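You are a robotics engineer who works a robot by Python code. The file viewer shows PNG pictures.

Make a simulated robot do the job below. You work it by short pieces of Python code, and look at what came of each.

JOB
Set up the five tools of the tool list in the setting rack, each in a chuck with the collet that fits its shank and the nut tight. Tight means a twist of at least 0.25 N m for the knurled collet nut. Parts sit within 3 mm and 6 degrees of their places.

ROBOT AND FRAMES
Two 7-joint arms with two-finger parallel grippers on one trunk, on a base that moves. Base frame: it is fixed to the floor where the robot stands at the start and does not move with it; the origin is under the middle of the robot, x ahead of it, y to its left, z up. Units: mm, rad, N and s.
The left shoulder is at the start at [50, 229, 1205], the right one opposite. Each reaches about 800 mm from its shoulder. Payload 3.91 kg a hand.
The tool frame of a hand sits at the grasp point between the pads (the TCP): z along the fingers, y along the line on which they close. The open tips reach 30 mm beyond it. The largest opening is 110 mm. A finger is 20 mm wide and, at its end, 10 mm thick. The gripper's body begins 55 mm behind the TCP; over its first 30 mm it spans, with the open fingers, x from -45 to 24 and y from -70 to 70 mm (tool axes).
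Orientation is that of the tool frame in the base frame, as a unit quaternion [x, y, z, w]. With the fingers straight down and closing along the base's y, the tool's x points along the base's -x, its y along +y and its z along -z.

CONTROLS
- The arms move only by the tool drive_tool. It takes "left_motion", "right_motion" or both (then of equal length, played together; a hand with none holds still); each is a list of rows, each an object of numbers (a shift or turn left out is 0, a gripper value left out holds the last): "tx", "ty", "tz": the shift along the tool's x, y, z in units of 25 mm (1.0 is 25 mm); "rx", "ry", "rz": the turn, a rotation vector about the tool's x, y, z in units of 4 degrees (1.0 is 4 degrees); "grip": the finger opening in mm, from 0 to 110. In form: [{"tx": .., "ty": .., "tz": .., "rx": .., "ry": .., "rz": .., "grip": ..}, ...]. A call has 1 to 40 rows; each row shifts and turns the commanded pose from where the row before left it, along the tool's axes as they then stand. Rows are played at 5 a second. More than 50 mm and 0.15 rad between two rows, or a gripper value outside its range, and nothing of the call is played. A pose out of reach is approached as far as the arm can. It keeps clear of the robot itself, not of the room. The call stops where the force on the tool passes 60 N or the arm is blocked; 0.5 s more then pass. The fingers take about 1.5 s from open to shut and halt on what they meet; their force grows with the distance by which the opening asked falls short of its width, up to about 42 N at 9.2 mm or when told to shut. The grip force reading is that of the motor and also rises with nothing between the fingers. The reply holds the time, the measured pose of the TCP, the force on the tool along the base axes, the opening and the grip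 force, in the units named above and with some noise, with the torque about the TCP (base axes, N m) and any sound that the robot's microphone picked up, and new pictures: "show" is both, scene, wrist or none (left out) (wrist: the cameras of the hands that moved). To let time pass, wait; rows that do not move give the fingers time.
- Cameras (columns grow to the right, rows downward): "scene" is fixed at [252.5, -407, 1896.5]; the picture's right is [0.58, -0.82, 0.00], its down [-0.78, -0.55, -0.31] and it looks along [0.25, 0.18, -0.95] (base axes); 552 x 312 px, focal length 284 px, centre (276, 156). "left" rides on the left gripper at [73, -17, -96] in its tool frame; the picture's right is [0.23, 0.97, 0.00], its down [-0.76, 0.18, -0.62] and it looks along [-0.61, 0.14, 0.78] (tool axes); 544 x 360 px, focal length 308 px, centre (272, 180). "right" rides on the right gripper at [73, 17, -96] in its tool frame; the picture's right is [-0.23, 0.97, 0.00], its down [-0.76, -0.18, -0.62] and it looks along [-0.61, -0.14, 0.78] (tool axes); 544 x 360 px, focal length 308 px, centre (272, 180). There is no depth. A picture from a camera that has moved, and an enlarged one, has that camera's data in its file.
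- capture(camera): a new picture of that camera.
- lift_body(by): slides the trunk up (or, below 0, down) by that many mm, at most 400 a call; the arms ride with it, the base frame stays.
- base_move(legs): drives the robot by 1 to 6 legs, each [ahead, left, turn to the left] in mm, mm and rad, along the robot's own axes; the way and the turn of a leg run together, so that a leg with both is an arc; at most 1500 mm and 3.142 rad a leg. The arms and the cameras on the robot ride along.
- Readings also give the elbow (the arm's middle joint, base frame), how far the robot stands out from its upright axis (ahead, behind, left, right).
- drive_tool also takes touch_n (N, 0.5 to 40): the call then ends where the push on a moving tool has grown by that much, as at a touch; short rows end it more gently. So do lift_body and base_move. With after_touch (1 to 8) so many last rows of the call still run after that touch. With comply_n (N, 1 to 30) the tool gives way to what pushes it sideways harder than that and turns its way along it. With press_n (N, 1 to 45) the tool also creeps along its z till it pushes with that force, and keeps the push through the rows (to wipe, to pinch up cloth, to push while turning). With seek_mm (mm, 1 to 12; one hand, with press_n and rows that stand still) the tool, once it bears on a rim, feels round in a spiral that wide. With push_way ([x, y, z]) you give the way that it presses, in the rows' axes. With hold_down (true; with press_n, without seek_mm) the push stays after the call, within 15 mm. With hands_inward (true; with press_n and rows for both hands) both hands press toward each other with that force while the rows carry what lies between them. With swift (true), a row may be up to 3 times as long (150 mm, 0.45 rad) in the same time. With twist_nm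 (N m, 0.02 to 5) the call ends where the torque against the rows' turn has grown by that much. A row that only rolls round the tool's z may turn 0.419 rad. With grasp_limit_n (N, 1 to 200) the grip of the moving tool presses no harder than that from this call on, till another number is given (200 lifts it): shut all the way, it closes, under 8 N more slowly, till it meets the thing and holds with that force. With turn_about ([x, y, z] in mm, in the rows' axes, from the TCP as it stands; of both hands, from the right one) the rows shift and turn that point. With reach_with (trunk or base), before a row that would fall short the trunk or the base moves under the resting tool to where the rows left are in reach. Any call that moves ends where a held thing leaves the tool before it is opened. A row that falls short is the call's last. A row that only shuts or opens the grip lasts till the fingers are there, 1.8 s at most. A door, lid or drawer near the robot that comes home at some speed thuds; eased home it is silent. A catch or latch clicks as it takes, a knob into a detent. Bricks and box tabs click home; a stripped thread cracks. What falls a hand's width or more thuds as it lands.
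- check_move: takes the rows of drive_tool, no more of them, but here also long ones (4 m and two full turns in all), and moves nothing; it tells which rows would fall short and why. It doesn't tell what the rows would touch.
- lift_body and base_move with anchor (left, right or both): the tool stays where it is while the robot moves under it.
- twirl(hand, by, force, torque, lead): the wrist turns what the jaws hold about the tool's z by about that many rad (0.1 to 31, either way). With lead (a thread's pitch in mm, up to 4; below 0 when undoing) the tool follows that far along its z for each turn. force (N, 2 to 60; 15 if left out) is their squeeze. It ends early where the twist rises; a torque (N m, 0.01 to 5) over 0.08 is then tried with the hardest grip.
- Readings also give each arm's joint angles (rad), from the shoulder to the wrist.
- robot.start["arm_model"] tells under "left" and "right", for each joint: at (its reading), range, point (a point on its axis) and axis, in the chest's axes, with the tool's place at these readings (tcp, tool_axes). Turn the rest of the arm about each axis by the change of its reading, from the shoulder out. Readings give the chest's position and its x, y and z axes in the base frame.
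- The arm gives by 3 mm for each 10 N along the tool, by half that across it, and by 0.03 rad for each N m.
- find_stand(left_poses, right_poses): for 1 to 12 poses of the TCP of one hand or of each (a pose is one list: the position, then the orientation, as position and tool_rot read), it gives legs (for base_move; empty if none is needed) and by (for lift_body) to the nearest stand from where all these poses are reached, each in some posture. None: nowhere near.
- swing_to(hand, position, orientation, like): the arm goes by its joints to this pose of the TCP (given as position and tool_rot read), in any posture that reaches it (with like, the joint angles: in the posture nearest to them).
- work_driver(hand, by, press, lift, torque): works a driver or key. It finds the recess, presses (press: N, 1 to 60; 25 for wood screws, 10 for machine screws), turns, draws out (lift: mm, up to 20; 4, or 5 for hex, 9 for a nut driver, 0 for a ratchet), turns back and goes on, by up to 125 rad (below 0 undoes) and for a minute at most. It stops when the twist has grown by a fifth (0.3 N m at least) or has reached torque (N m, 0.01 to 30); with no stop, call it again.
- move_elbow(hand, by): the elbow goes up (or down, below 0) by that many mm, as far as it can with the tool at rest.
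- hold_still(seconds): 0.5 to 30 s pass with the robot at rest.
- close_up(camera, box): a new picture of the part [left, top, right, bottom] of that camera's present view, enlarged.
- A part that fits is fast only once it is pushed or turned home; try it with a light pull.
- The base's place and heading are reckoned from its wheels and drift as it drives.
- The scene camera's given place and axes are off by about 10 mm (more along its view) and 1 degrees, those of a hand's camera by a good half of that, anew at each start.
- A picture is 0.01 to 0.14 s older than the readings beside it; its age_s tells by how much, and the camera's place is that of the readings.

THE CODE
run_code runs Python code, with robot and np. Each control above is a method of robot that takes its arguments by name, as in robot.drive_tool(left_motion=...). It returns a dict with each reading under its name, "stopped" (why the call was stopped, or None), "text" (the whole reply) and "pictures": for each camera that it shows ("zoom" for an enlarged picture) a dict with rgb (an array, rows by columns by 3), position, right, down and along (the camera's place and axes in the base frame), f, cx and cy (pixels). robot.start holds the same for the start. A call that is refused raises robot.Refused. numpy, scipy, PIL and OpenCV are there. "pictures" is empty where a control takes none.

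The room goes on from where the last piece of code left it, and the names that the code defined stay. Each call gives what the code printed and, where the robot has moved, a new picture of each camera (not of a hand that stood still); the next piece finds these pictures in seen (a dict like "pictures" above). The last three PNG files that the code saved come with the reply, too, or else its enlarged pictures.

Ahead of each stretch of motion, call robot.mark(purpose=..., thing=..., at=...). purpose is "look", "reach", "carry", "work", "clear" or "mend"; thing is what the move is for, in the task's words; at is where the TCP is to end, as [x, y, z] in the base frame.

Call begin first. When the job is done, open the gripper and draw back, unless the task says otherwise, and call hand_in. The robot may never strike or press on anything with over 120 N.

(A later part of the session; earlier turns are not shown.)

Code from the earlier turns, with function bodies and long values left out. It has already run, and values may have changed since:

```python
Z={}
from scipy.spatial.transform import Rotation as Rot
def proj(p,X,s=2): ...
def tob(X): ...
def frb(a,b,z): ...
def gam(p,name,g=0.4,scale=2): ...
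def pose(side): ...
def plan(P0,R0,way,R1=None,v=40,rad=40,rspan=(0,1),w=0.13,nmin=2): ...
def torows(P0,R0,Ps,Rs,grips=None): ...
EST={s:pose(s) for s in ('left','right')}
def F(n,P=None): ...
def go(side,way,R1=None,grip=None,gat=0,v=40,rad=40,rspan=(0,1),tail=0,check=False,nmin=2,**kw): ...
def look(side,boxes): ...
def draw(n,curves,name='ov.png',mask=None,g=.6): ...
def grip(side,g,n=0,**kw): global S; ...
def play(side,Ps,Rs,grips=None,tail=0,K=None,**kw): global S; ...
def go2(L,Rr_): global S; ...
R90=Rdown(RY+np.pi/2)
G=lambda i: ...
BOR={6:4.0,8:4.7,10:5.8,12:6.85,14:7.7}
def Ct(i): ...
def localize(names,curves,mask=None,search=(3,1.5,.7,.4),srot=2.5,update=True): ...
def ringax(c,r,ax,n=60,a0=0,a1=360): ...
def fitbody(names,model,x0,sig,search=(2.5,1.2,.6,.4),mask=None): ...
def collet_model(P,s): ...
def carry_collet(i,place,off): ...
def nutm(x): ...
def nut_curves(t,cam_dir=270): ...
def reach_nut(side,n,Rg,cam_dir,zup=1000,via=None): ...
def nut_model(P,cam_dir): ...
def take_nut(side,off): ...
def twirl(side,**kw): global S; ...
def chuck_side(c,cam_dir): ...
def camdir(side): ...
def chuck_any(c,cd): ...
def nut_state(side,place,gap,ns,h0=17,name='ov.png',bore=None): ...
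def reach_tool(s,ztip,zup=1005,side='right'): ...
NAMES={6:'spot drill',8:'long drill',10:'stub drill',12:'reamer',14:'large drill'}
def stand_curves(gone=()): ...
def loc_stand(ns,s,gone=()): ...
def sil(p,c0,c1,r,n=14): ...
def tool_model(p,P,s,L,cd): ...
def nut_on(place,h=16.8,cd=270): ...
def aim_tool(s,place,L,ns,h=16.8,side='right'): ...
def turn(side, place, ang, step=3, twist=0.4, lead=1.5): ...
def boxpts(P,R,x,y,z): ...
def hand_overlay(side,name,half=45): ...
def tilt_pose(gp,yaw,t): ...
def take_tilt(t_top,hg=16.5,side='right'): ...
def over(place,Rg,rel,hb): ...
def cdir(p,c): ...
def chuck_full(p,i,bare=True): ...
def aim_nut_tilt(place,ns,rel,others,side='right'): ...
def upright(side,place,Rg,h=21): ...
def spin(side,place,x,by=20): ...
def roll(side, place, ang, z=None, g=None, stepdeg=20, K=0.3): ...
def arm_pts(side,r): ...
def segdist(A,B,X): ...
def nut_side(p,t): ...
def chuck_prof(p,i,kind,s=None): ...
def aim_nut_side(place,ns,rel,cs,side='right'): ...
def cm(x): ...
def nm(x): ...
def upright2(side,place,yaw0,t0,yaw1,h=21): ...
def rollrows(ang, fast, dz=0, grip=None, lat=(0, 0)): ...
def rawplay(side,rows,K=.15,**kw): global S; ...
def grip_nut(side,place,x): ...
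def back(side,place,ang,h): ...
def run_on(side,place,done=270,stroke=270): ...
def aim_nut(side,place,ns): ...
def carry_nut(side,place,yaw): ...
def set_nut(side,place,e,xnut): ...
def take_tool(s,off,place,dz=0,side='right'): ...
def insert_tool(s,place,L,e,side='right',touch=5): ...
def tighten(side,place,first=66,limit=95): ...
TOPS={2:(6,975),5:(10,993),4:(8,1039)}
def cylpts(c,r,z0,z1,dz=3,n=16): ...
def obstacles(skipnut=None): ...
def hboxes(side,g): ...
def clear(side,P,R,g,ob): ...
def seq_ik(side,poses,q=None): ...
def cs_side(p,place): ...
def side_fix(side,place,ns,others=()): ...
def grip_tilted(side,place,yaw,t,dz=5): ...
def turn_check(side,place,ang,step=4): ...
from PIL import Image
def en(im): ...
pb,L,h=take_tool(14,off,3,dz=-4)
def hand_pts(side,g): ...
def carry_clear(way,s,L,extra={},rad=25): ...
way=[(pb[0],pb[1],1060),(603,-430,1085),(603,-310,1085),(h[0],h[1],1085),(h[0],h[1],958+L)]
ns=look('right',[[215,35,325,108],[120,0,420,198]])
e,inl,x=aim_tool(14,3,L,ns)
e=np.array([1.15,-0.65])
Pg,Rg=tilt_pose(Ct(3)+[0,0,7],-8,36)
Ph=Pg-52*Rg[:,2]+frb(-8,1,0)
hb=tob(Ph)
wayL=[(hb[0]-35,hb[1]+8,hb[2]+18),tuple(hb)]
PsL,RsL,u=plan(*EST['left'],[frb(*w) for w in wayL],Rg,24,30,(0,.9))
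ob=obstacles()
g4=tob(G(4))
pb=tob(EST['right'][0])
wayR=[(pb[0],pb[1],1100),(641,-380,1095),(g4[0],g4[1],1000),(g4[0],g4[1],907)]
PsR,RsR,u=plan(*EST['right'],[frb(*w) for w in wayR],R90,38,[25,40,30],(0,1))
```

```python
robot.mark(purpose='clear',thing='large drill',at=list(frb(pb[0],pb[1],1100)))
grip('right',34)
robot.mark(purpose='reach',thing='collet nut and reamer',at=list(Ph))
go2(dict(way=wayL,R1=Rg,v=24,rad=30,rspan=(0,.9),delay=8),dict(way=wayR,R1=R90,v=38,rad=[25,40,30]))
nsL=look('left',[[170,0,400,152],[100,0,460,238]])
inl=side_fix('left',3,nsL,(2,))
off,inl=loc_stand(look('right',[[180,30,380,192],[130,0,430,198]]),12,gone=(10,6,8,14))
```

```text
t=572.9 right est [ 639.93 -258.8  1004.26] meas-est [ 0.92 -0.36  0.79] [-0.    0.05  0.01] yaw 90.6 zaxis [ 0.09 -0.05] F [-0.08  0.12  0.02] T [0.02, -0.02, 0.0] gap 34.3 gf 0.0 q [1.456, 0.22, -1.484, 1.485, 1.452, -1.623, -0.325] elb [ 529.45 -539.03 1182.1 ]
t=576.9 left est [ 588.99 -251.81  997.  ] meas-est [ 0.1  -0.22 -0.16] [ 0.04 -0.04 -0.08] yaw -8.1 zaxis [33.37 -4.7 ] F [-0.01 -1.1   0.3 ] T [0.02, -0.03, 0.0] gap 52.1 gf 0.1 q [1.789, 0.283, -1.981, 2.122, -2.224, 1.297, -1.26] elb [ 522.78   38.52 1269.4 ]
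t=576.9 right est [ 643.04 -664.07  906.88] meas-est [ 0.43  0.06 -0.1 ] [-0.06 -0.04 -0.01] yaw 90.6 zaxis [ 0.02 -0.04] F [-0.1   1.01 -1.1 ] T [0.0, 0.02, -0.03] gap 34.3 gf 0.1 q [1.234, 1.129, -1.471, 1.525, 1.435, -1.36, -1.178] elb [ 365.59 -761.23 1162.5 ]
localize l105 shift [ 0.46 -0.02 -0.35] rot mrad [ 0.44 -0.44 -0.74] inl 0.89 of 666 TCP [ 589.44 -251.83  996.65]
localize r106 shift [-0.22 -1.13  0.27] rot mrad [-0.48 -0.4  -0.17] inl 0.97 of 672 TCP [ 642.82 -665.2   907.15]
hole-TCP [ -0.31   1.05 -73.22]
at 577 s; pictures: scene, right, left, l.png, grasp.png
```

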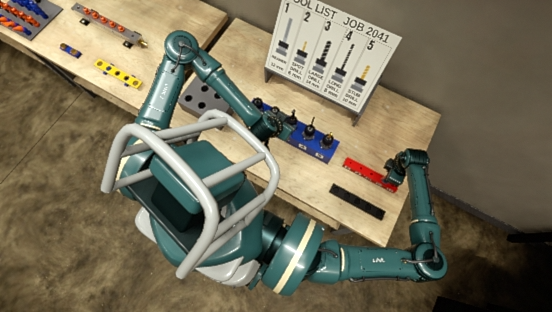

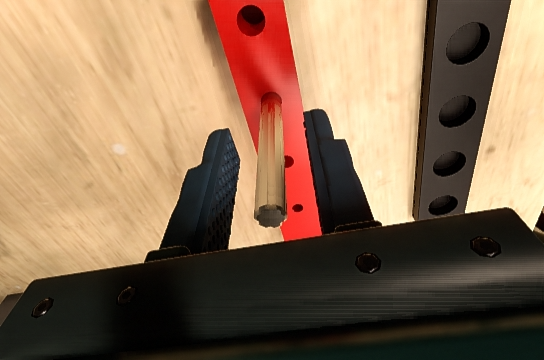

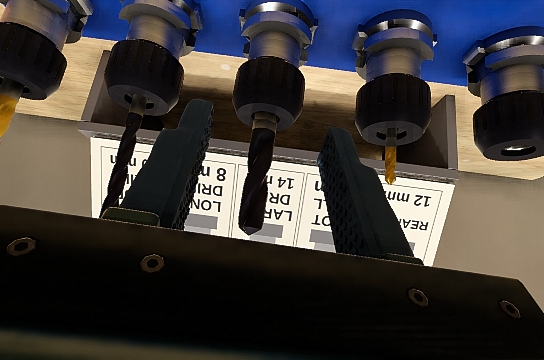

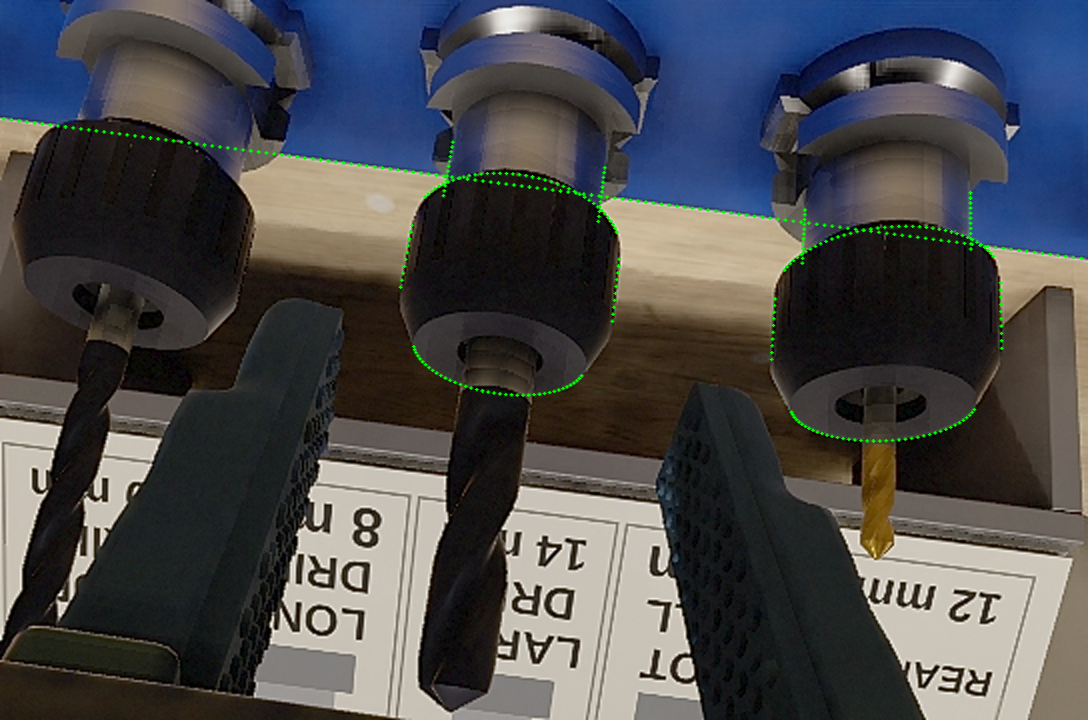

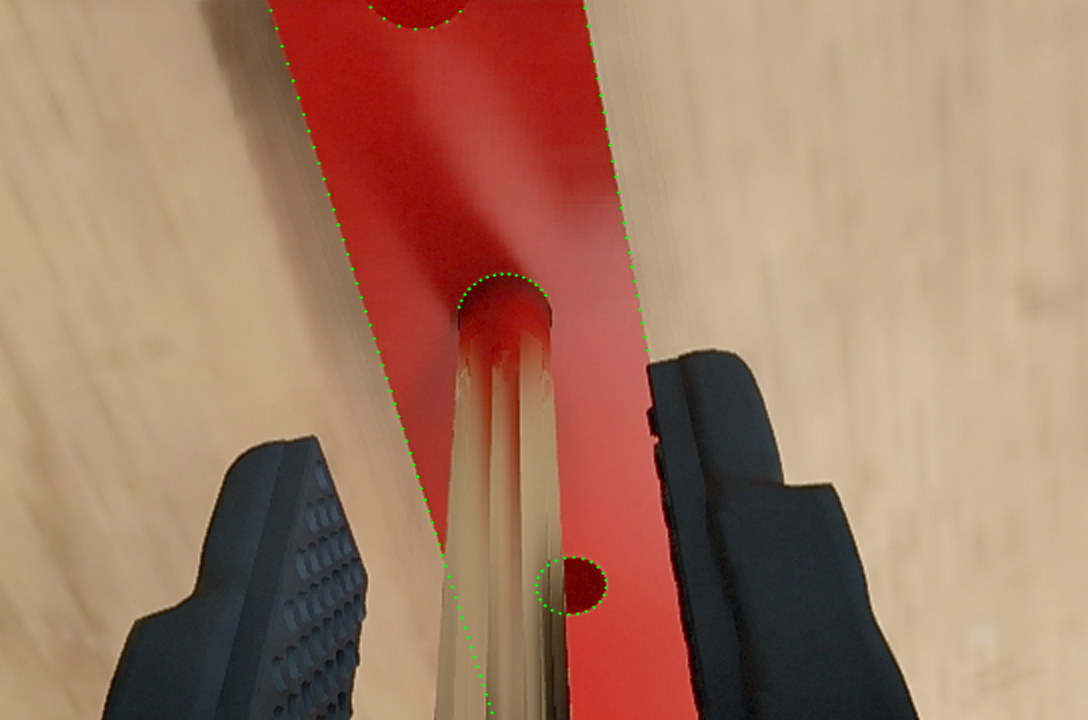

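```python
p=F(nsL[1]);zs=np.arange(1000,1020,1.);uv=proj(p,np.array([[*Ct(3)[:2],z] for z in zs]),1);print([(z,np.round(u*2)) for z,u in zip(zs,uv)][6:15:2])
ob3=obstacles(3);print([(y,)+clear('left',*tilt_pose(Ct(3)+[0,0,7],y,36),42,ob3) for y in (-8,-15,-25,-35,-45,-60,-70,-80,-90,-95)])
grip_tilted('left',3,-8,36,7)
ns=look('left',[[100,0,460,238]]);gam(Z[ns[0]],'g1.png',.6);a=Z[ns[0]]['rgb']
print(turn_check('left',3,84)[0])
```

```text
[(np.float64(1006.0), array([457., 645.])), (np.float64(1008.0), array([455., 656.])), (np.float64(1010.0), array([454., 667.])), (np.float64(1012.0), array([452., 679.])), (np.float64(1014.0), array([450., 690.]))]
[(-8, 10.0, 'nut2', 'fin1'), (-15, 8.0, 'nut2', 'fin1'), (-25, 7.7, 'nut2', 'fin1'), (-35, 9.7, 'nut2', 'fin1'), (-45, 11.2, 'tool2', 'fin1'), (-60, 10.5, 'tool2', 'body'), (-70, 11.3, 'tool2', 'body'), (-80, 11.8, 'tool3', 'body'), (-90, 11.8, 'tool3', 'body'), (-95, 11.8, 'tool3', 'body')]
clear (5.4, 'nut2', 'fin1')
t=579.7 left est [ 627.13 -256.79  955.14] meas-est [ 0.69 -0.6  -1.6 ] [ 0.07 -0.05  0.01] yaw -8.0 zaxis [33.36 -4.67] F [0.01 0.21 0.33] T [0.03, 0.0, 0.03] gap 40.1 gf 41.2 q [1.721, 0.248, -2.053, 1.958, -2.288, 1.185, -1.304] elb [ 524.39   28.22 1243.1 ]
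left hand would fall short: row 17, 18, 19, 20, 21 (row 17: joint 7 at its end (1 is at the shoulder); short by 1.0 mm and 0.07 rad; another posture of the arm reaches the last pose; with reach_with the robot looks for a place from which the rows are in reach)
at 580 s; pictures: scene, left, g1.png
```

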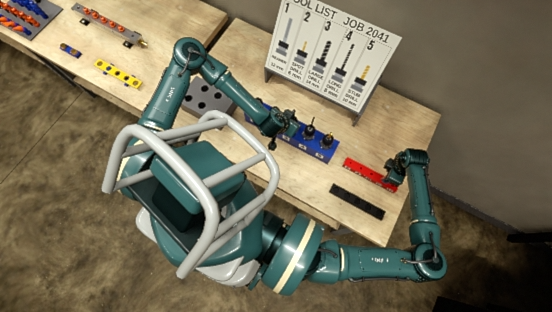

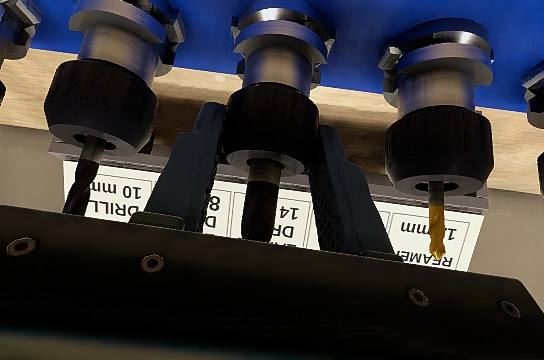

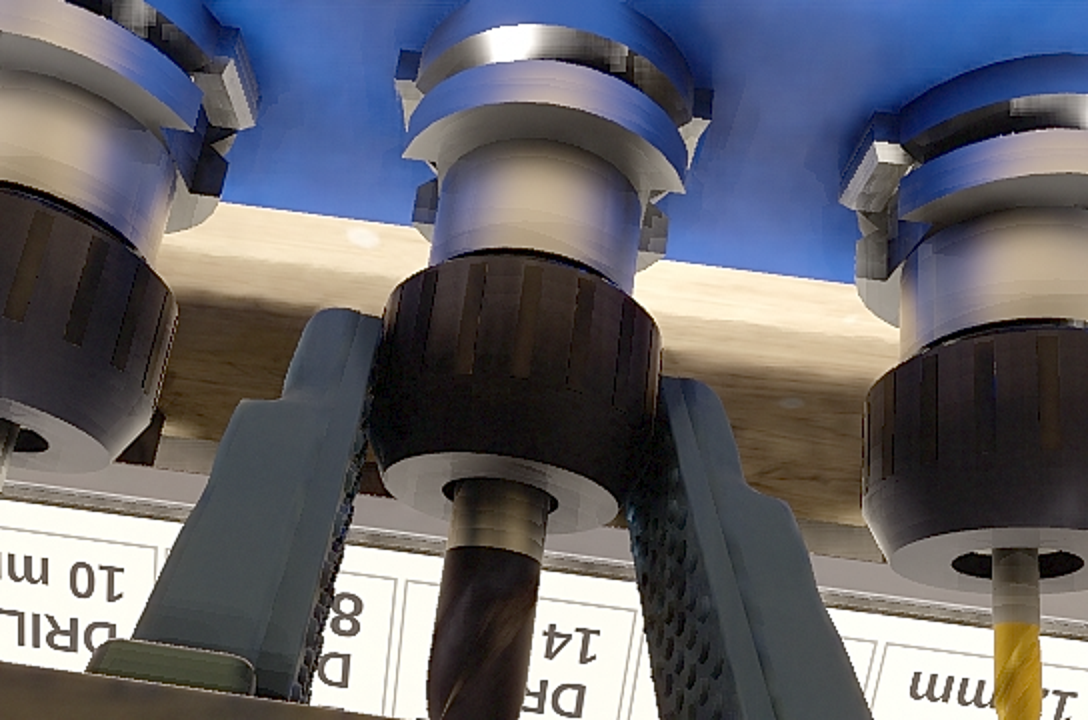

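```python
def turn2(side,place,ang,step=4.5,twist=0.6,check=False,lead=1.5):
    P,R=EST[side];C_=Ct(place)
    out=[3,2,1.2,.8];n=int(np.ceil((ang-sum(out)-2.5)/step));st=[2.5]+[(ang-sum(out)-2.5)/n]*n+out
    Ps=[];Rs=[]
    for a in -np.radians(np.cumsum(st)):
        Q=Rot.from_rotvec([0,0,a]).as_matrix();Ps.append(C_+Q@(P-C_)+[0,0,lead*a/2/np.pi]);Rs.append(Q@R)
    t=robot.check_move(**{side+'_motion':torows(P,R,Ps,Rs)})['text']
    if check or 'every row is in reach' not in t: print(ang,t);return 'every row is in reach' in t
    robot.mark(purpose='work',thing='collet nut',at=list(Ps[-1]))
    Rm0=pose(side)[1];S_=play(side,Ps,Rs,twist_nm=twist)
    a=-np.degrees(Rot.from_matrix(pose(side)[1]@Rm0.T).as_rotvec()[2])
    T_=np.array(S_[side+'_ft_torque'])+np.cross(EST[side][0]-C_,S_[side+'_force'])/1000
    print('turned %.1f deg, twist about the axis %.2f'%(a,T_[2]));return a,T_[2]
ok=[an for an in (60,62,64,66,68,72) if turn2('left',3,an,check=True)]
print(ok)
```

```text
60 every row is in reach
62 every row is in reach
64 every row is in reach
66 every row is in reach
68 every row is in reach
72 left hand would fall short: row 15, 16 (row 15: joint 7 at its end (1 is at the shoulder); short by 1.0 mm and 0.052 rad; another posture of the arm reaches the last pose; with reach_with the robot looks for a place from which the rows are in reach)
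[60, 62, 64, 66, 68]
at 580 s; pictures: scene
```

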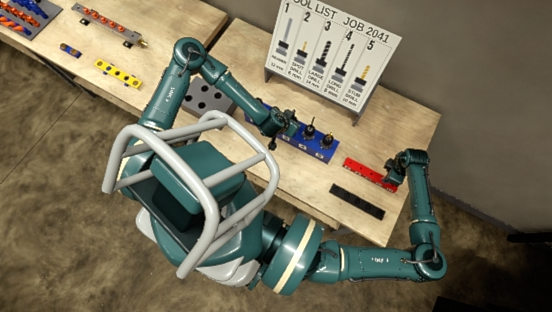

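```python
r=turn2('left',3,66)
ns=look('left',[[100,0,460,238]]);b=Z[ns[0]]['rgb']
Image.fromarray(np.hstack([en(a),en(b)])).save('cmp.png')
```

```text
t=583.9 left est [ 635.4  -247.    954.77] meas-est [-0.77  0.68 -0.49] [-0.09 -0.06  3.74] yaw -73.1 zaxis [  9.84 -32.24] F [-1.66 -3.66 -0.8 ] T [-0.13, 0.17, 0.22] gap 40.1 gf 41.7 q [1.831, 0.473, -2.22, 1.848, -1.564, 0.375, -3.009] elb [ 501.09   95.59 1266.5 ]
turned 61.3 deg, twist about the axis 0.25
at 584 s; pictures: scene, left, cmp.png
```

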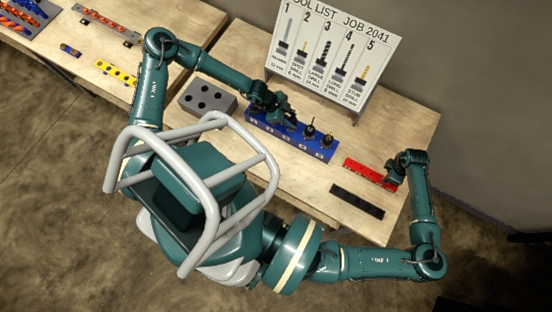

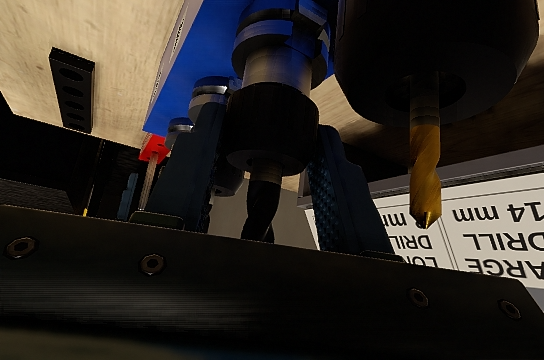

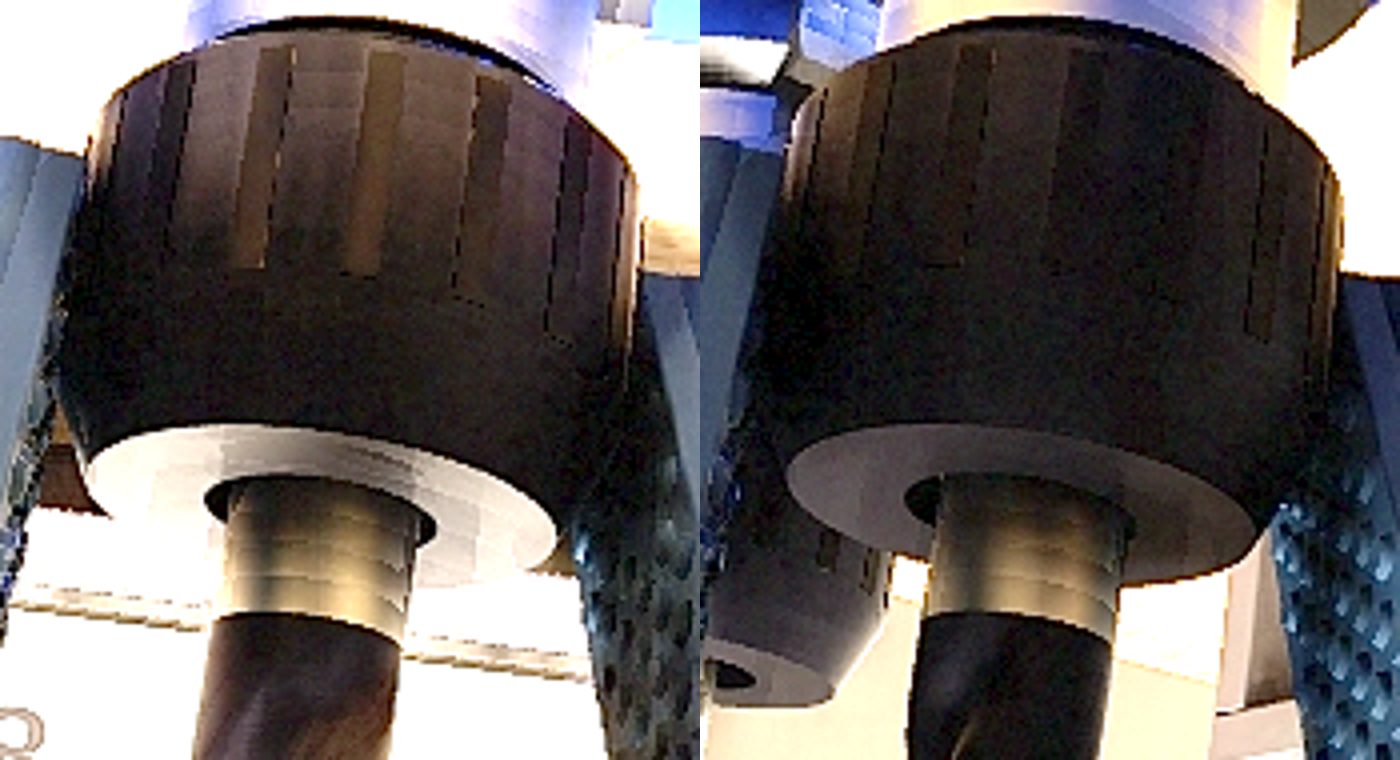

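```python
def yaw_of(R):
    x=tob(R[:,1]);return (np.degrees(np.arctan2(x[1],x[0]))-90+180)%360-180
Pg2,Rg2=tilt_pose(Ct(3)+[0,0,7],-39,36)
robot.mark(purpose='work',thing='collet nut',at=list(Pg2))
grip('left',50)
EST['left']=(pose('left')[0]+frb(.3,0,.8),pose('left')[1]);y0=yaw_of(EST['left'][1]);print(y0)
ys=y0+(-39-y0)*np.array([.12,.3,.5,.7,.88,1.]);pp=[tilt_pose(Ct(3)+[0,0,7],y,36) for y in ys]
print(min(clear('left',p,r,50,ob3) for p,r in pp))
play('left',[p for p,r in pp],[r for p,r in pp],K=0,tail=0)
ns=look('left',[[100,0,460,238]]);draw(ns[0],chuck_prof(F(ns[0]),3,'nut'),'l.png',g=.5)
```

```text
t=584.6 left est [ 635.4  -247.    954.77] meas-est [0.16 0.94 2.07] [ 0.09 -0.57  3.68] yaw -73.1 zaxis [  9.84 -32.24] F [-0.8  -1.3  -1.27] T [0.0, 0.02, 0.0] gap 50.4 gf 0.0 q [1.836, 0.475, -2.224, 1.852, -1.576, 0.377, -2.998] elb [ 499.11   96.88 1268.  ]
-69.38203283240394
(8.7, 'tool2', 'fin1')
t=586.2 left est [ 629.64 -251.03  955.14] meas-est [-1.58  0.48 -2.08] [ 0.06 -0.02 -0.04] yaw -39.0 zaxis [ 26.17 -21.19] F [-0.62 -0.14  1.  ] T [0.01, 0.01, -0.01] gap 50.4 gf 0.0 q [1.703, 0.457, -2.059, 1.991, -2.299, 0.796, -1.911] elb [ 507.53   90.44 1237.6 ]
at 586 s; pictures: scene, left, l.png
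```

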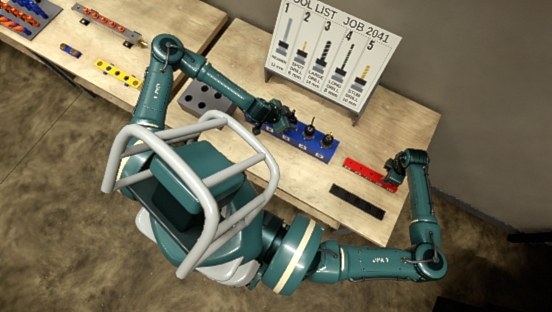

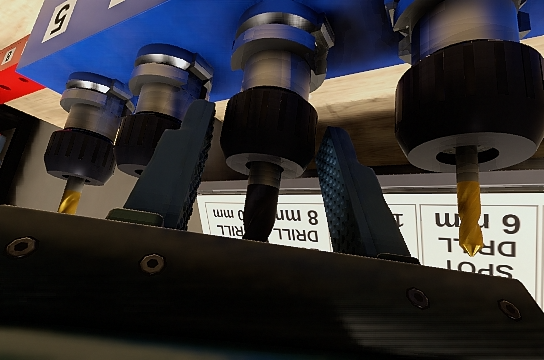

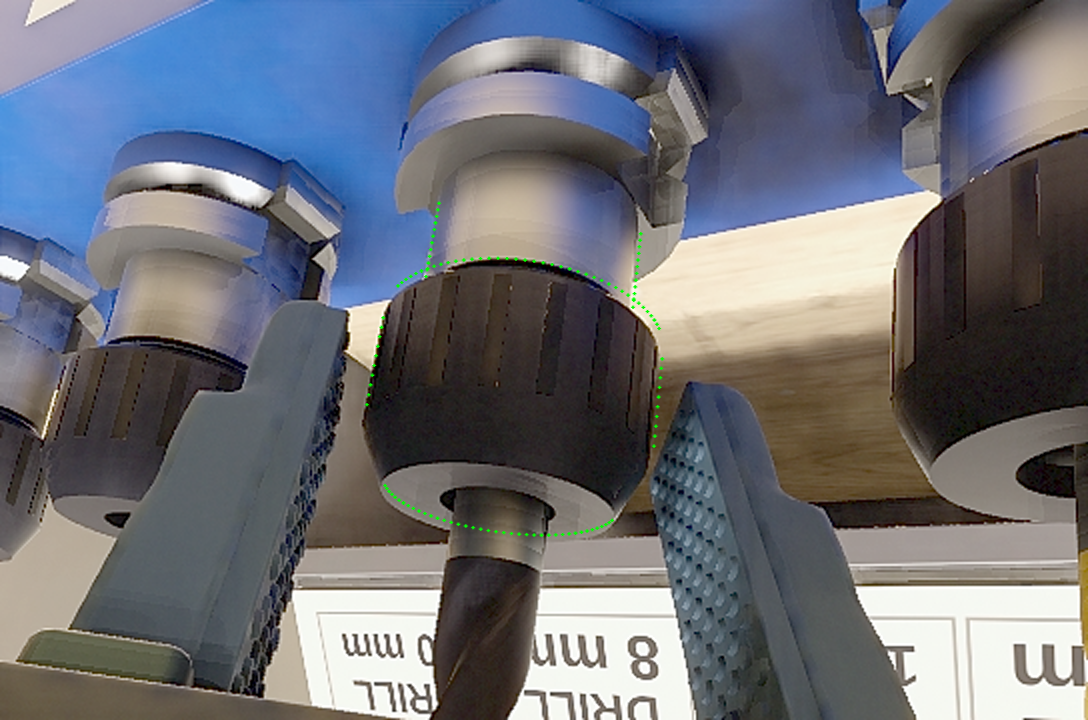

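```python
grip('left',0)
ns=look('left',[[100,0,460,238]]);a=Z[ns[0]]['rgb']
r=turn2('left',3,24,step=4)
ns=look('left',[[100,0,460,238]]);b=Z[ns[0]]['rgb']
Image.fromarray(np.hstack([en(a),en(b)])).save('cmp.png')
```

```text
t=586.7 left est [ 629.64 -251.03  955.14] meas-est [ 0.06 -0.12 -0.82] [ 0.01 -0.13 -0.48] yaw -39.0 zaxis [ 26.17 -21.19] F [-0.01  0.45  0.13] T [0.06, -0.07, 0.07] gap 40.3 gf 41.7 q [1.705, 0.459, -2.061, 1.99, -2.295, 0.789, -1.922] elb [ 508.83   91.42 1236.5 ]
t=590.6 left est [ 633.36 -247.87  954.77] meas-est [-0.41  0.47 -1.52] [ 0.05 -0.09  0.36] yaw -62.9 zaxis [ 15.36 -29.97] F [-0.08 -2.91  2.5 ] T [-0.03, 0.02, 0.34] gap 40.0 gf 41.4 q [1.869, 0.433, -2.281, 1.89, -1.869, 0.353, -2.571] elb [ 503.96   85.76 1285.4 ]
turned 23.1 deg, twist about the axis 0.36
at 591 s; pictures: scene, left, cmp.png
```

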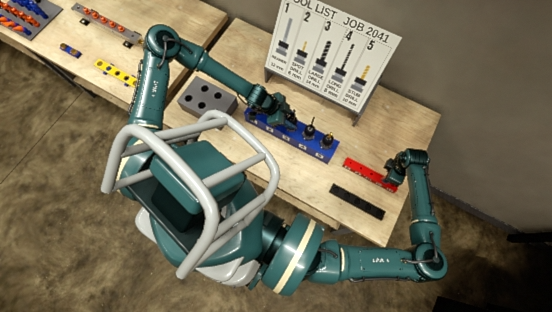

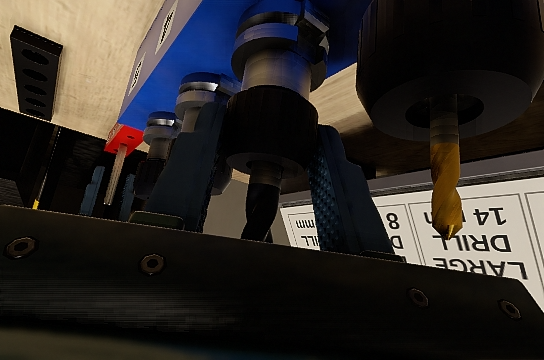

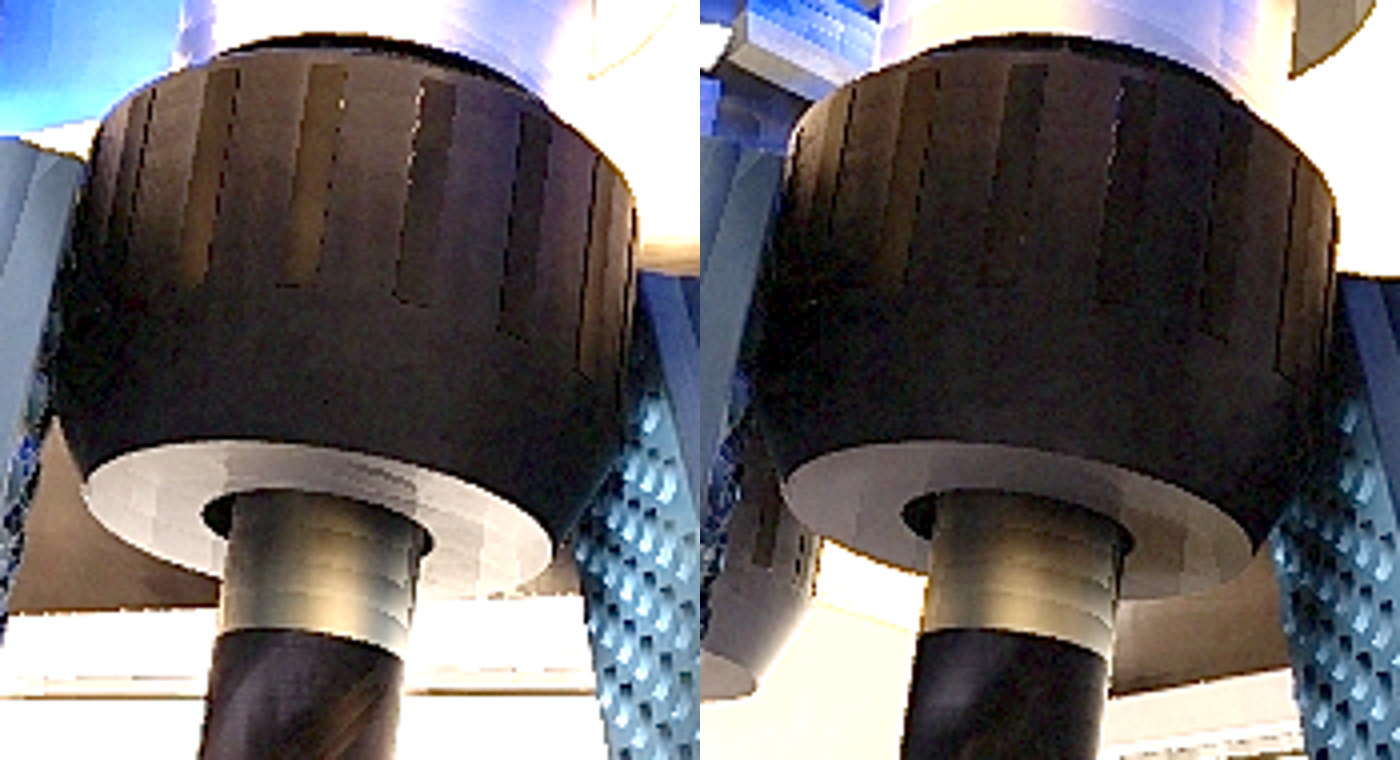

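```python
t,Pe=turn_check('left',3,5,1.25);print(t)
robot.mark(purpose='work',thing='collet nut',at=list(Pe))
turn('left',3,5,step=1.25,twist=0.35)
ns=look('left',[[100,0,460,238]]);c=Z[ns[0]]['rgb']
Image.fromarray(np.hstack([en(b),en(c)])).save('cmp.png')
```

```text
every row is in reach
t=592.2 left est [ 634.26 -247.34  954.49] meas-est [-0.23  0.53 -1.47] [-0.01 -0.07  0.16] yaw -67.9 zaxis [ 12.72 -31.19] F [ 1.12 -2.92  1.6 ] T [0.03, 0.01, 0.29] gap 40.0 gf 42.2 q [1.861, 0.452, -2.258, 1.862, -1.625, 0.347, -2.899] elb [ 499.28   89.33 1273.3 ]
turned 5.2 deg, twist about the axis 0.29
at 592 s; pictures: scene, left, cmp.png
```

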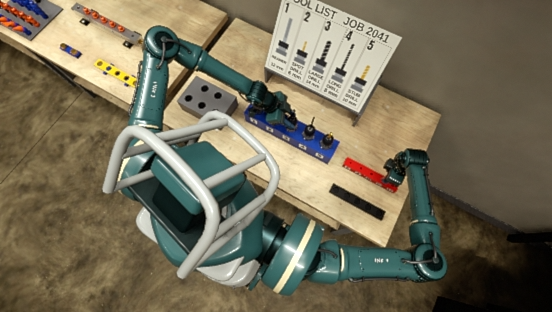

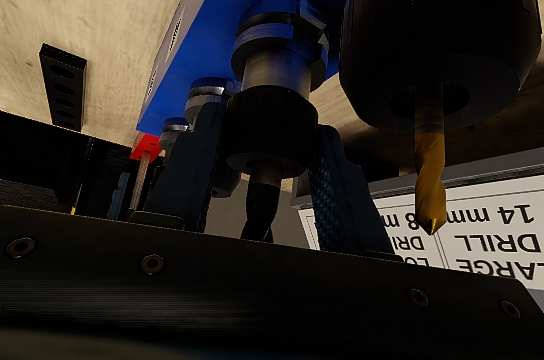

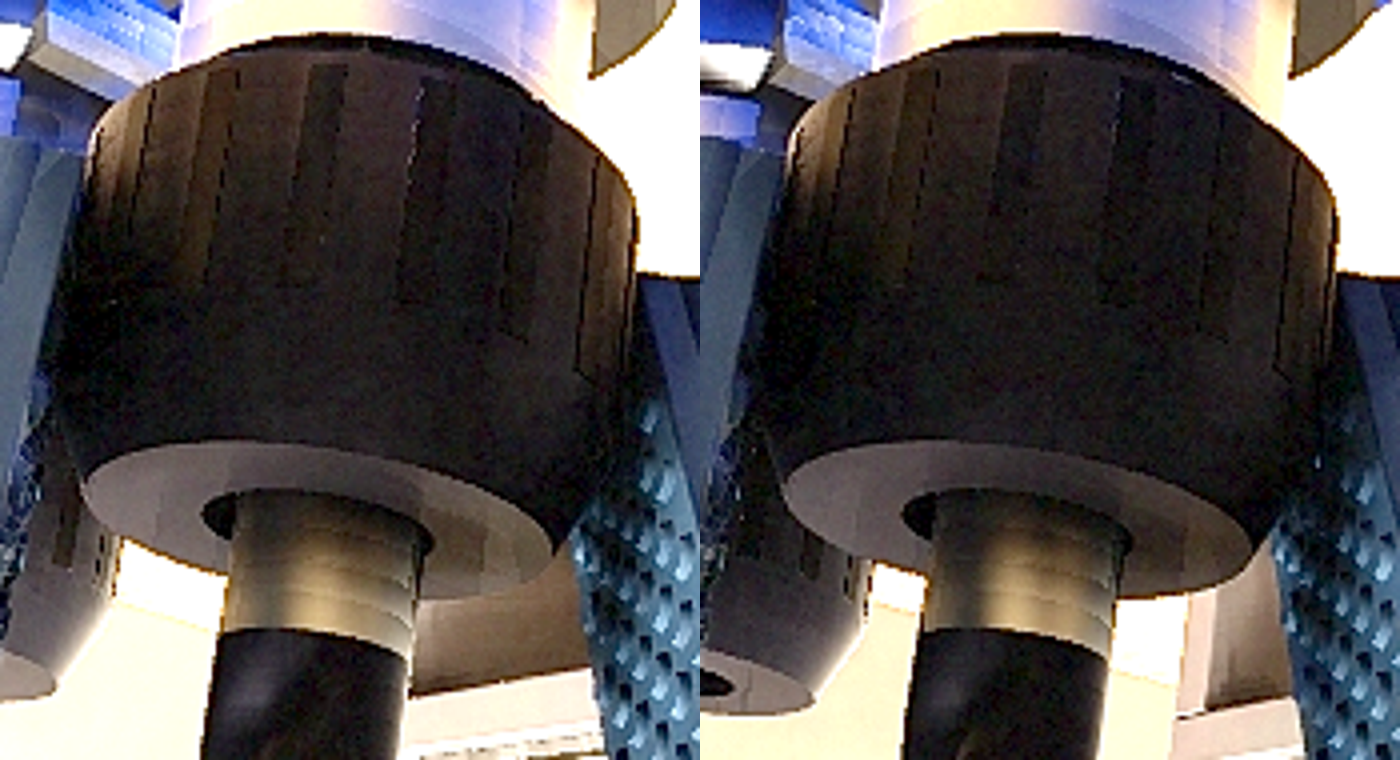

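```python
def swing_back(side,place,y1,t,dz,g=50):
    Pg2,Rg2=tilt_pose(Ct(place)+[0,0,dz],y1,t)
    robot.mark(purpose='work',thing='collet nut',at=list(Pg2))
    grip(side,g)
    EST[side]=(pose(side)[0]+frb(.3,0,.5),pose(side)[1]);y0=yaw_of(EST[side][1])
    ys=y0+(y1-y0)*np.array([.1,.27,.46,.65,.85,1.]);pp=[tilt_pose(Ct(place)+[0,0,dz],y,t) for y in ys]
    cl=min(clear(side,p,r,g,obstacles(place)) for p,r in pp);print(cl);assert cl[0]>3
    play(side,[p for p,r in pp]+[Pg2],[r for p,r in pp]+[Rg2],[None]*6+[0],K=0,tail=1)
swing_back('left',3,-33,36,7)
ns=look('left',[[100,0,460,238]]);a=Z[ns[0]]['rgb']
r=turn2('left',3,32,step=3,twist=0.48)
ns=look('left',[[100,0,460,238]]);b=Z[ns[0]]['rgb']
Image.fromarray(np.hstack([en(a),en(b)])).save('cmp.png')
```

```text
t=592.9 left est [ 634.26 -247.34  954.49] meas-est [-1.64  1.59 -2.29] [ 0.39  0.24 -0.28] yaw -67.9 zaxis [ 12.72 -31.19] F [ 0.13 -0.68  0.6 ] T [0.02, 0.03, 0.02] gap 50.1 gf 0.0 q [1.859, 0.452, -2.255, 1.857, -1.592, 0.36, -2.936] elb [ 499.28   89.33 1273.3 ]
(7.0, 'nut2', 'fin1')
t=595.2 left est [ 628.91 -252.02  955.14] meas-est [ 1.15 -0.49  0.61] [-0.11 -0.2   0.02] yaw -33.0 zaxis [ 28.28 -18.36] F [ 0.35  0.51 -0.16] T [-0.02, -0.03, -0.02] gap 40.3 gf 41.7 q [1.698, 0.431, -2.037, 2.0, -2.325, 0.888, -1.787] elb [ 511.01   79.75 1234.2 ]
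t=596.3 left est [ 629.82 -251.56  955.92] meas-est [0. 0. 0.] [0. 0. 0.] yaw -36.8 zaxis [ 27.1  -20.36] F [-0.86 -0.62 -0.8 ] T [-0.03, 0.03, 0.01] gap 40.2 gf 40.5 q [1.709, 0.447, -2.049, 1.993, -2.302, 0.826, -1.868] elb [ 510.62   88.13 1237.9 ]
   >> stopped in row 4 (left hand): the torque grew by the amount asked; the commanded pose is now the measured one
turned 3.9 deg, twist about the axis 0.02
at 596 s; pictures: scene, left, cmp.png
```

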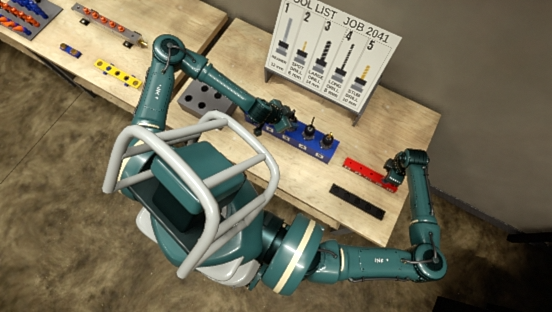

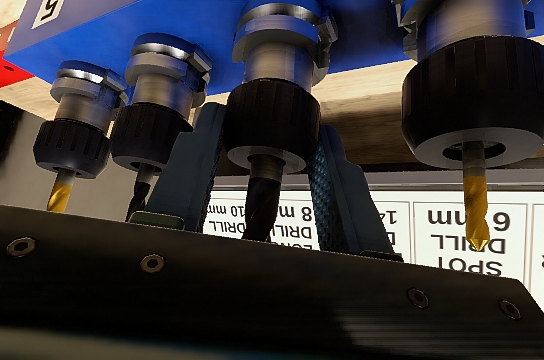

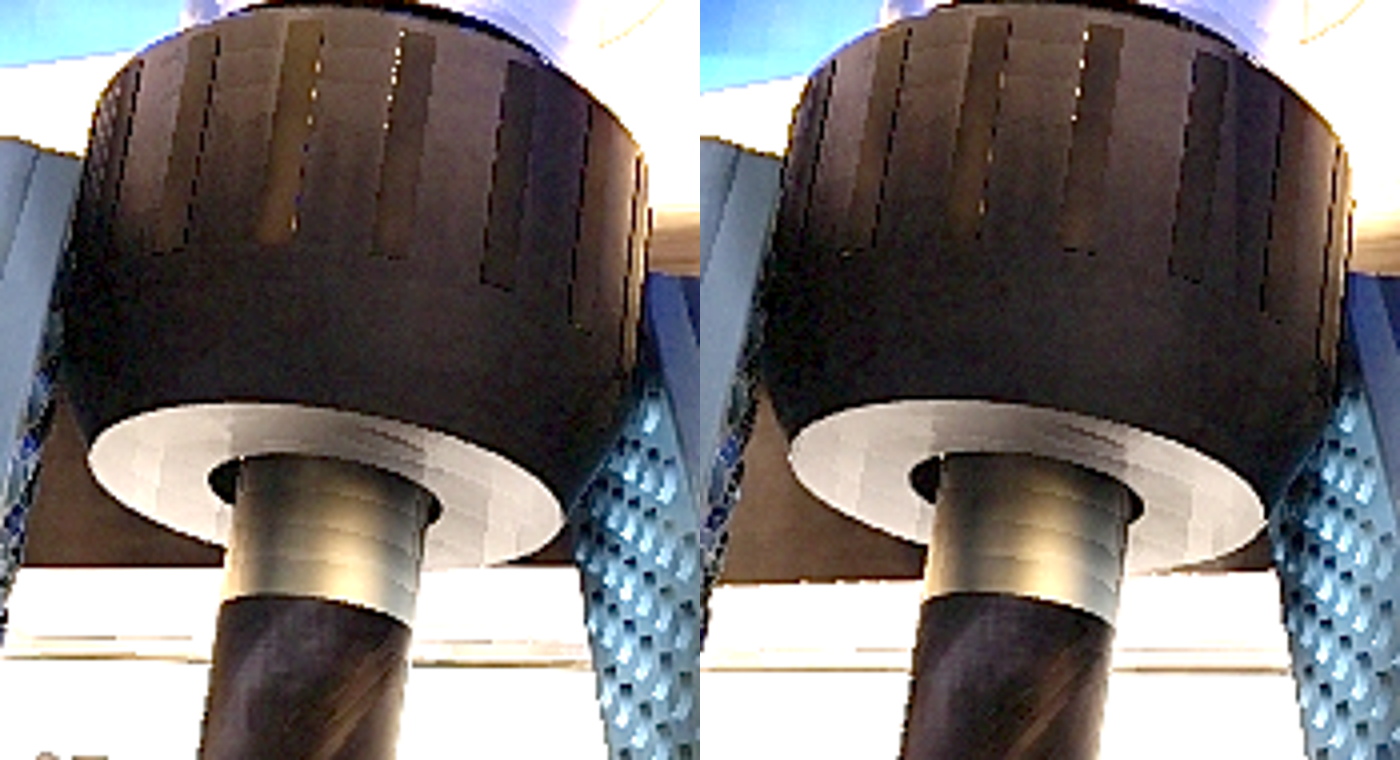

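```python
TOPS[3]=(14,1015);TOPS[1]=(12,1032);ob1=obstacles(1)
for t in (42,45):
    ys=(35,25,15,0,-15,-30,-45,-55,-65)
    pp=[tilt_pose(Ct(1)+[0,0,7],y,t) for y in ys]
    for y,(p,r),(q,er) in zip(ys,pp,seq_ik('left',pp)): print(t,y,q,round(er,1),clear('left',p,r,43,ob1),clear('left',p,r,52,ob1))
del TOPS[1]
for w in ((600,90,1030),(620,120,1030),(600,60,1000)):
  for y in (0,20):
    print(w,y,seq_ik('left',[(frb(*w),tilt_pose(Ct(1),y,43)[1])]))
Pg,Rg=tilt_pose(Ct(1)+[0,0,7],25,43);print(seq_ik('left',[(Pg-50*Rg[:,2],Rg)]))
```

```text
42 35 [ 1.65  0.44 -2.03  2.04 -2.27  1.64 -0.82] 0.0 (7.1, 'nut2', 'fin-1') (4.6, 'nut2', 'fin-1')
42 25 [ 1.68  0.51 -2.08  2.11 -2.37  1.54 -0.93] 0.0 (6.4, 'nut2', 'fin-1') (3.0, 'nut2', 'fin-1')
42 15 [ 1.71  0.58 -2.13  2.17 -2.46  1.42 -1.04] 0.0 (7.3, 'nut2', 'fin-1') (2.9, 'nut2', 'fin-1')
42 0 [ 1.76  0.69 -2.21  2.23 -2.58  1.2  -1.24] 0.0 (10.8, 'tool1', 'body') (9.5, 'nut2', 'fin-1')
42 -15 [ 1.83  0.8  -2.29  2.24 -2.66  0.93 -1.46] 0.0 (10.9, 'tool1', 'body') (10.9, 'tool1', 'body')
42 -30 [ 1.92  0.86 -2.41  2.2  -2.66  0.62 -1.69] 0.0 (10.8, 'tool1', 'body') (10.8, 'tool1', 'body')
42 -45 [ 2.02  0.85 -2.55  2.12 -2.52  0.3  -2.  ] 0.0 (10.8, 'tool1', 'body') (10.8, 'tool1', 'body')
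42 -55 [ 2.02  0.87 -2.55  2.04 -1.86  0.17 -2.81] 0.0 (10.8, 'tool1', 'body') (10.8, 'tool1', 'body')
42 -65 [ 2.01  0.86 -2.55  2.04 -1.8   0.15 -2.98] 20.9 (10.8, 'tool1', 'body') (10.8, 'tool1', 'body')
45 35 [ 1.62  0.43 -2.03  2.04 -2.33  1.69 -0.8 ] 0.0 (6.3, 'nut2', 'fin-1') (3.2, 'nut2', 'fin-1')
45 25 [ 1.66  0.49 -2.09  2.12 -2.43  1.58 -0.9 ] 0.0 (6.2, 'nut2', 'fin-1') (2.4, 'nut2', 'fin-1')
45 15 [ 1.69  0.56 -2.14  2.19 -2.53  1.46 -1.01] 0.0 (7.2, 'nut2', 'fin-1') (2.8, 'nut2', 'fin-1')
45 0 [ 1.75  0.68 -2.23  2.25 -2.67  1.23 -1.19] 0.0 (13.0, 'nut2', 'fin-1') (9.3, 'nut2', 'fin-1')
45 -15 [ 1.82  0.8  -2.32  2.26 -2.77  0.95 -1.39] 0.0 (15.3, 'tool1', 'body') (14.7, 'nut2', 'tip-1')
45 -30 [ 1.91  0.87 -2.43  2.22 -2.8   0.62 -1.58] 0.0 (15.2, 'tool1', 'body') (15.2, 'tool1', 'body')
45 -45 [ 2.    0.88 -2.55  2.13 -2.73  0.29 -1.84] 0.0 (15.2, 'tool1', 'body') (15.2, 'tool1', 'body')
45 -55 [ 2.    0.9  -2.55  2.05 -2.03  0.12 -2.68] 0.0 (15.2, 'tool1', 'body') (15.2, 'tool1', 'body')
45 -65 [ 1.99  0.88 -2.55  2.03 -1.83  0.09 -2.98] 20.5 (15.3, 'tool1', 'body') (15.3, 'tool1', 'body')
(600, 90, 1030) 0 [(array([ 1.8 ,  1.59, -1.94,  2.33, -2.28,  0.96, -2.17]), np.float64(3.149414572632631e-06))]
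(600, 90, 1030) 20 [(array([ 1.84,  1.43, -2.01,  2.36, -2.42,  1.27, -1.68]), np.float64(2.3149838298541365e-06))]
(620, 120, 1030) 0 [(array([ 1.8 ,  1.59, -1.93,  2.21, -2.19,  0.9 , -2.3 ]), np.float64(3.5657626154356657e-06))]
(620, 120, 1030) 20 [(array([ 1.84,  1.46, -1.99,  2.26, -2.38,  1.18, -1.79]), np.float64(2.1178767334324445e-06))]
(600, 60, 1000) 0 [(array([ 1.77,  1.48, -2.05,  2.35, -2.46,  0.96, -1.95]), np.float64(2.5736543337435288e-06))]
(600, 60, 1000) 20 [(array([ 1.79,  1.3 , -2.09,  2.37, -2.53,  1.29, -1.5 ]), np.float64(2.650485451347996e-06))]
[(array([ 1.73,  0.48, -2.01,  2.23, -2.28,  1.67, -0.87]), np.float64(4.028074863772873e-06))]
at 596 s; pictures: none, as the robot has not moved
```

```python
P,R=EST['left'];w1=tob(P-55*R[:,2]+frb(-12,9,0));print(w1)
Rw=tilt_pose(Ct(1),10,43)[1]
wayL=[tuple(w1),(572,-150,1005),(585,-20,1010),(612,85,1015)]
Ps,Rs,u=plan(P,R,[frb(*w) for w in wayL],Rw,15,30,(.15,1))
ob=obstacles(3);print([clear('left',p,r,50,ob) for p,r in zip(Ps,Rs)][:16])
go('left',wayL,Rw,v=36,rad=30,rspan=(.15,1),check=True)
print([np.round(q[3],2) for q,er in seq_ik('left',list(zip(Ps,Rs))[::2])])
```

```text
[ 591.8  -223.01 1000.26]
[(8.3, 'nut2', 'fin1'), (7.0, 'nut2', 'fin1'), (9.4, 'tool2', 'fin1'), (9.2, 'tool2', 'fin1'), (11.9, 'tool2', 'fin1'), (13.3, 'tool2', 'tip1'), (12.2, 'tool2', 'tip1'), (20.8, 'tool2', 'tip1'), (32.0, 'tool2', 'tip1'), (36.6, 'nut1', 'tip1'), (34.8, 'nut1', 'tip1'), (36.4, 'nut1', 'tip1'), (39.6, 'nut1', 'tip1'), (44.4, 'nut1', 'tip1'), (46.2, 'nut1', 'tip-1'), (45.7, 'nut1', 'tip-1')]
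13 every row is in reach
[np.float64(2.01), np.float64(2.09), np.float64(2.19), np.float64(2.28), np.float64(2.36), np.float64(2.41), np.float64(2.44), np.float64(2.45), np.float64(2.46), np.float64(2.45), np.float64(2.43), np.float64(2.4), np.float64(2.36), np.float64(2.32)]
at 596 s; pictures: scene
```

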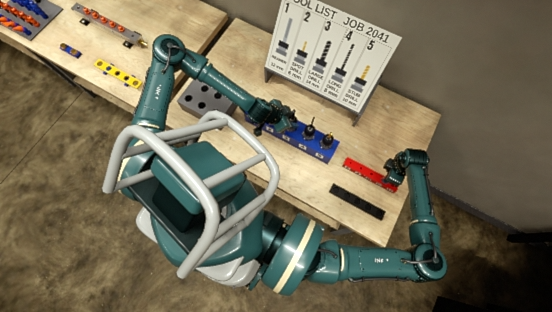

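```python
w1=tob(P)+[-30,8,56]
wayL=[tuple(w1),(580,-165,1012),(592,-20,1010),(615,85,1015)]
Ps,Rs,u=plan(P,R,[frb(*w) for w in wayL],Rw,15,25,(.15,1))
cl=[clear('left',p,r,50,ob) for p,r in zip(Ps,Rs)];print(cl[:14])
Ps,Rs,u=plan(P,R,[frb(*w) for w in wayL],Rw,34,25,(.15,1));t=robot.check_move(left_motion=torows(P,R,Ps,Rs))['text'];print(t)
assert min(cl)[0]>6 and min(cl[3:])[0]>12 and 'every row' in t
robot.mark(purpose='clear',thing='collet nut',at=list(frb(615,85,1015)))
grip('left',50)
EST['left']=pose('left')
go('left',wayL,Rw,v=34,rad=25,rspan=(.15,1))
off,inl=loc_stand(look('right',[[180,30,380,192],[130,0,430,198]]),12,gone=(10,6,8,14))
assert inl>.85 and np.hypot(*off[:2])<3
robot.mark(purpose='reach',thing=NAMES[12],at=list(EST['right'][0]+frb(off[0],off[1],-3)))
pb,L,h=take_tool(12,off,1,dz=-3)
print(pb,L)
way=[(pb[0],pb[1],1030),(603,-430,1085),(603,-175,1085),(h[0],h[1],1085),(h[0],h[1],958+L)]
carry_clear(way,12,L,{'left':hand_pts('left',50)})
go('right',way,R90,v=38,rad=25,check=True)
```

```text
[(9.5, 'nut2', 'fin1'), (11.5, 'nut2', 'fin1'), (13.4, 'tool3', 'tip1'), (11.2, 'tool3', 'tip1'), (14.8, 'tool3', 'tip1'), (24.5, 'tool2', 'tip1'), (17.9, 'tool2', 'tip1'), (17.9, 'tool2', 'tip1'), (24.1, 'tool2', 'tip1'), (32.4, 'tool2', 'tip1'), (39.7, 'nut1', 'tip1'), (36.8, 'nut1', 'tip1'), (36.8, 'nut1', 'tip1'), (38.7, 'nut1', 'tip1')]
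every row is in reach
Traceback (most recent call last):
  File "code133", line 6, in <module>
    assert min(cl)[0]>6 and min(cl[3:])[0]>12 and 'every row' in t
           ^^^^^^^^^^^^^^^^^^^^^^^^^^^^^^^^^^^^^^^^^^^^^^^^^^^^^^^
AssertionError
at 596 s; pictures: scene
```

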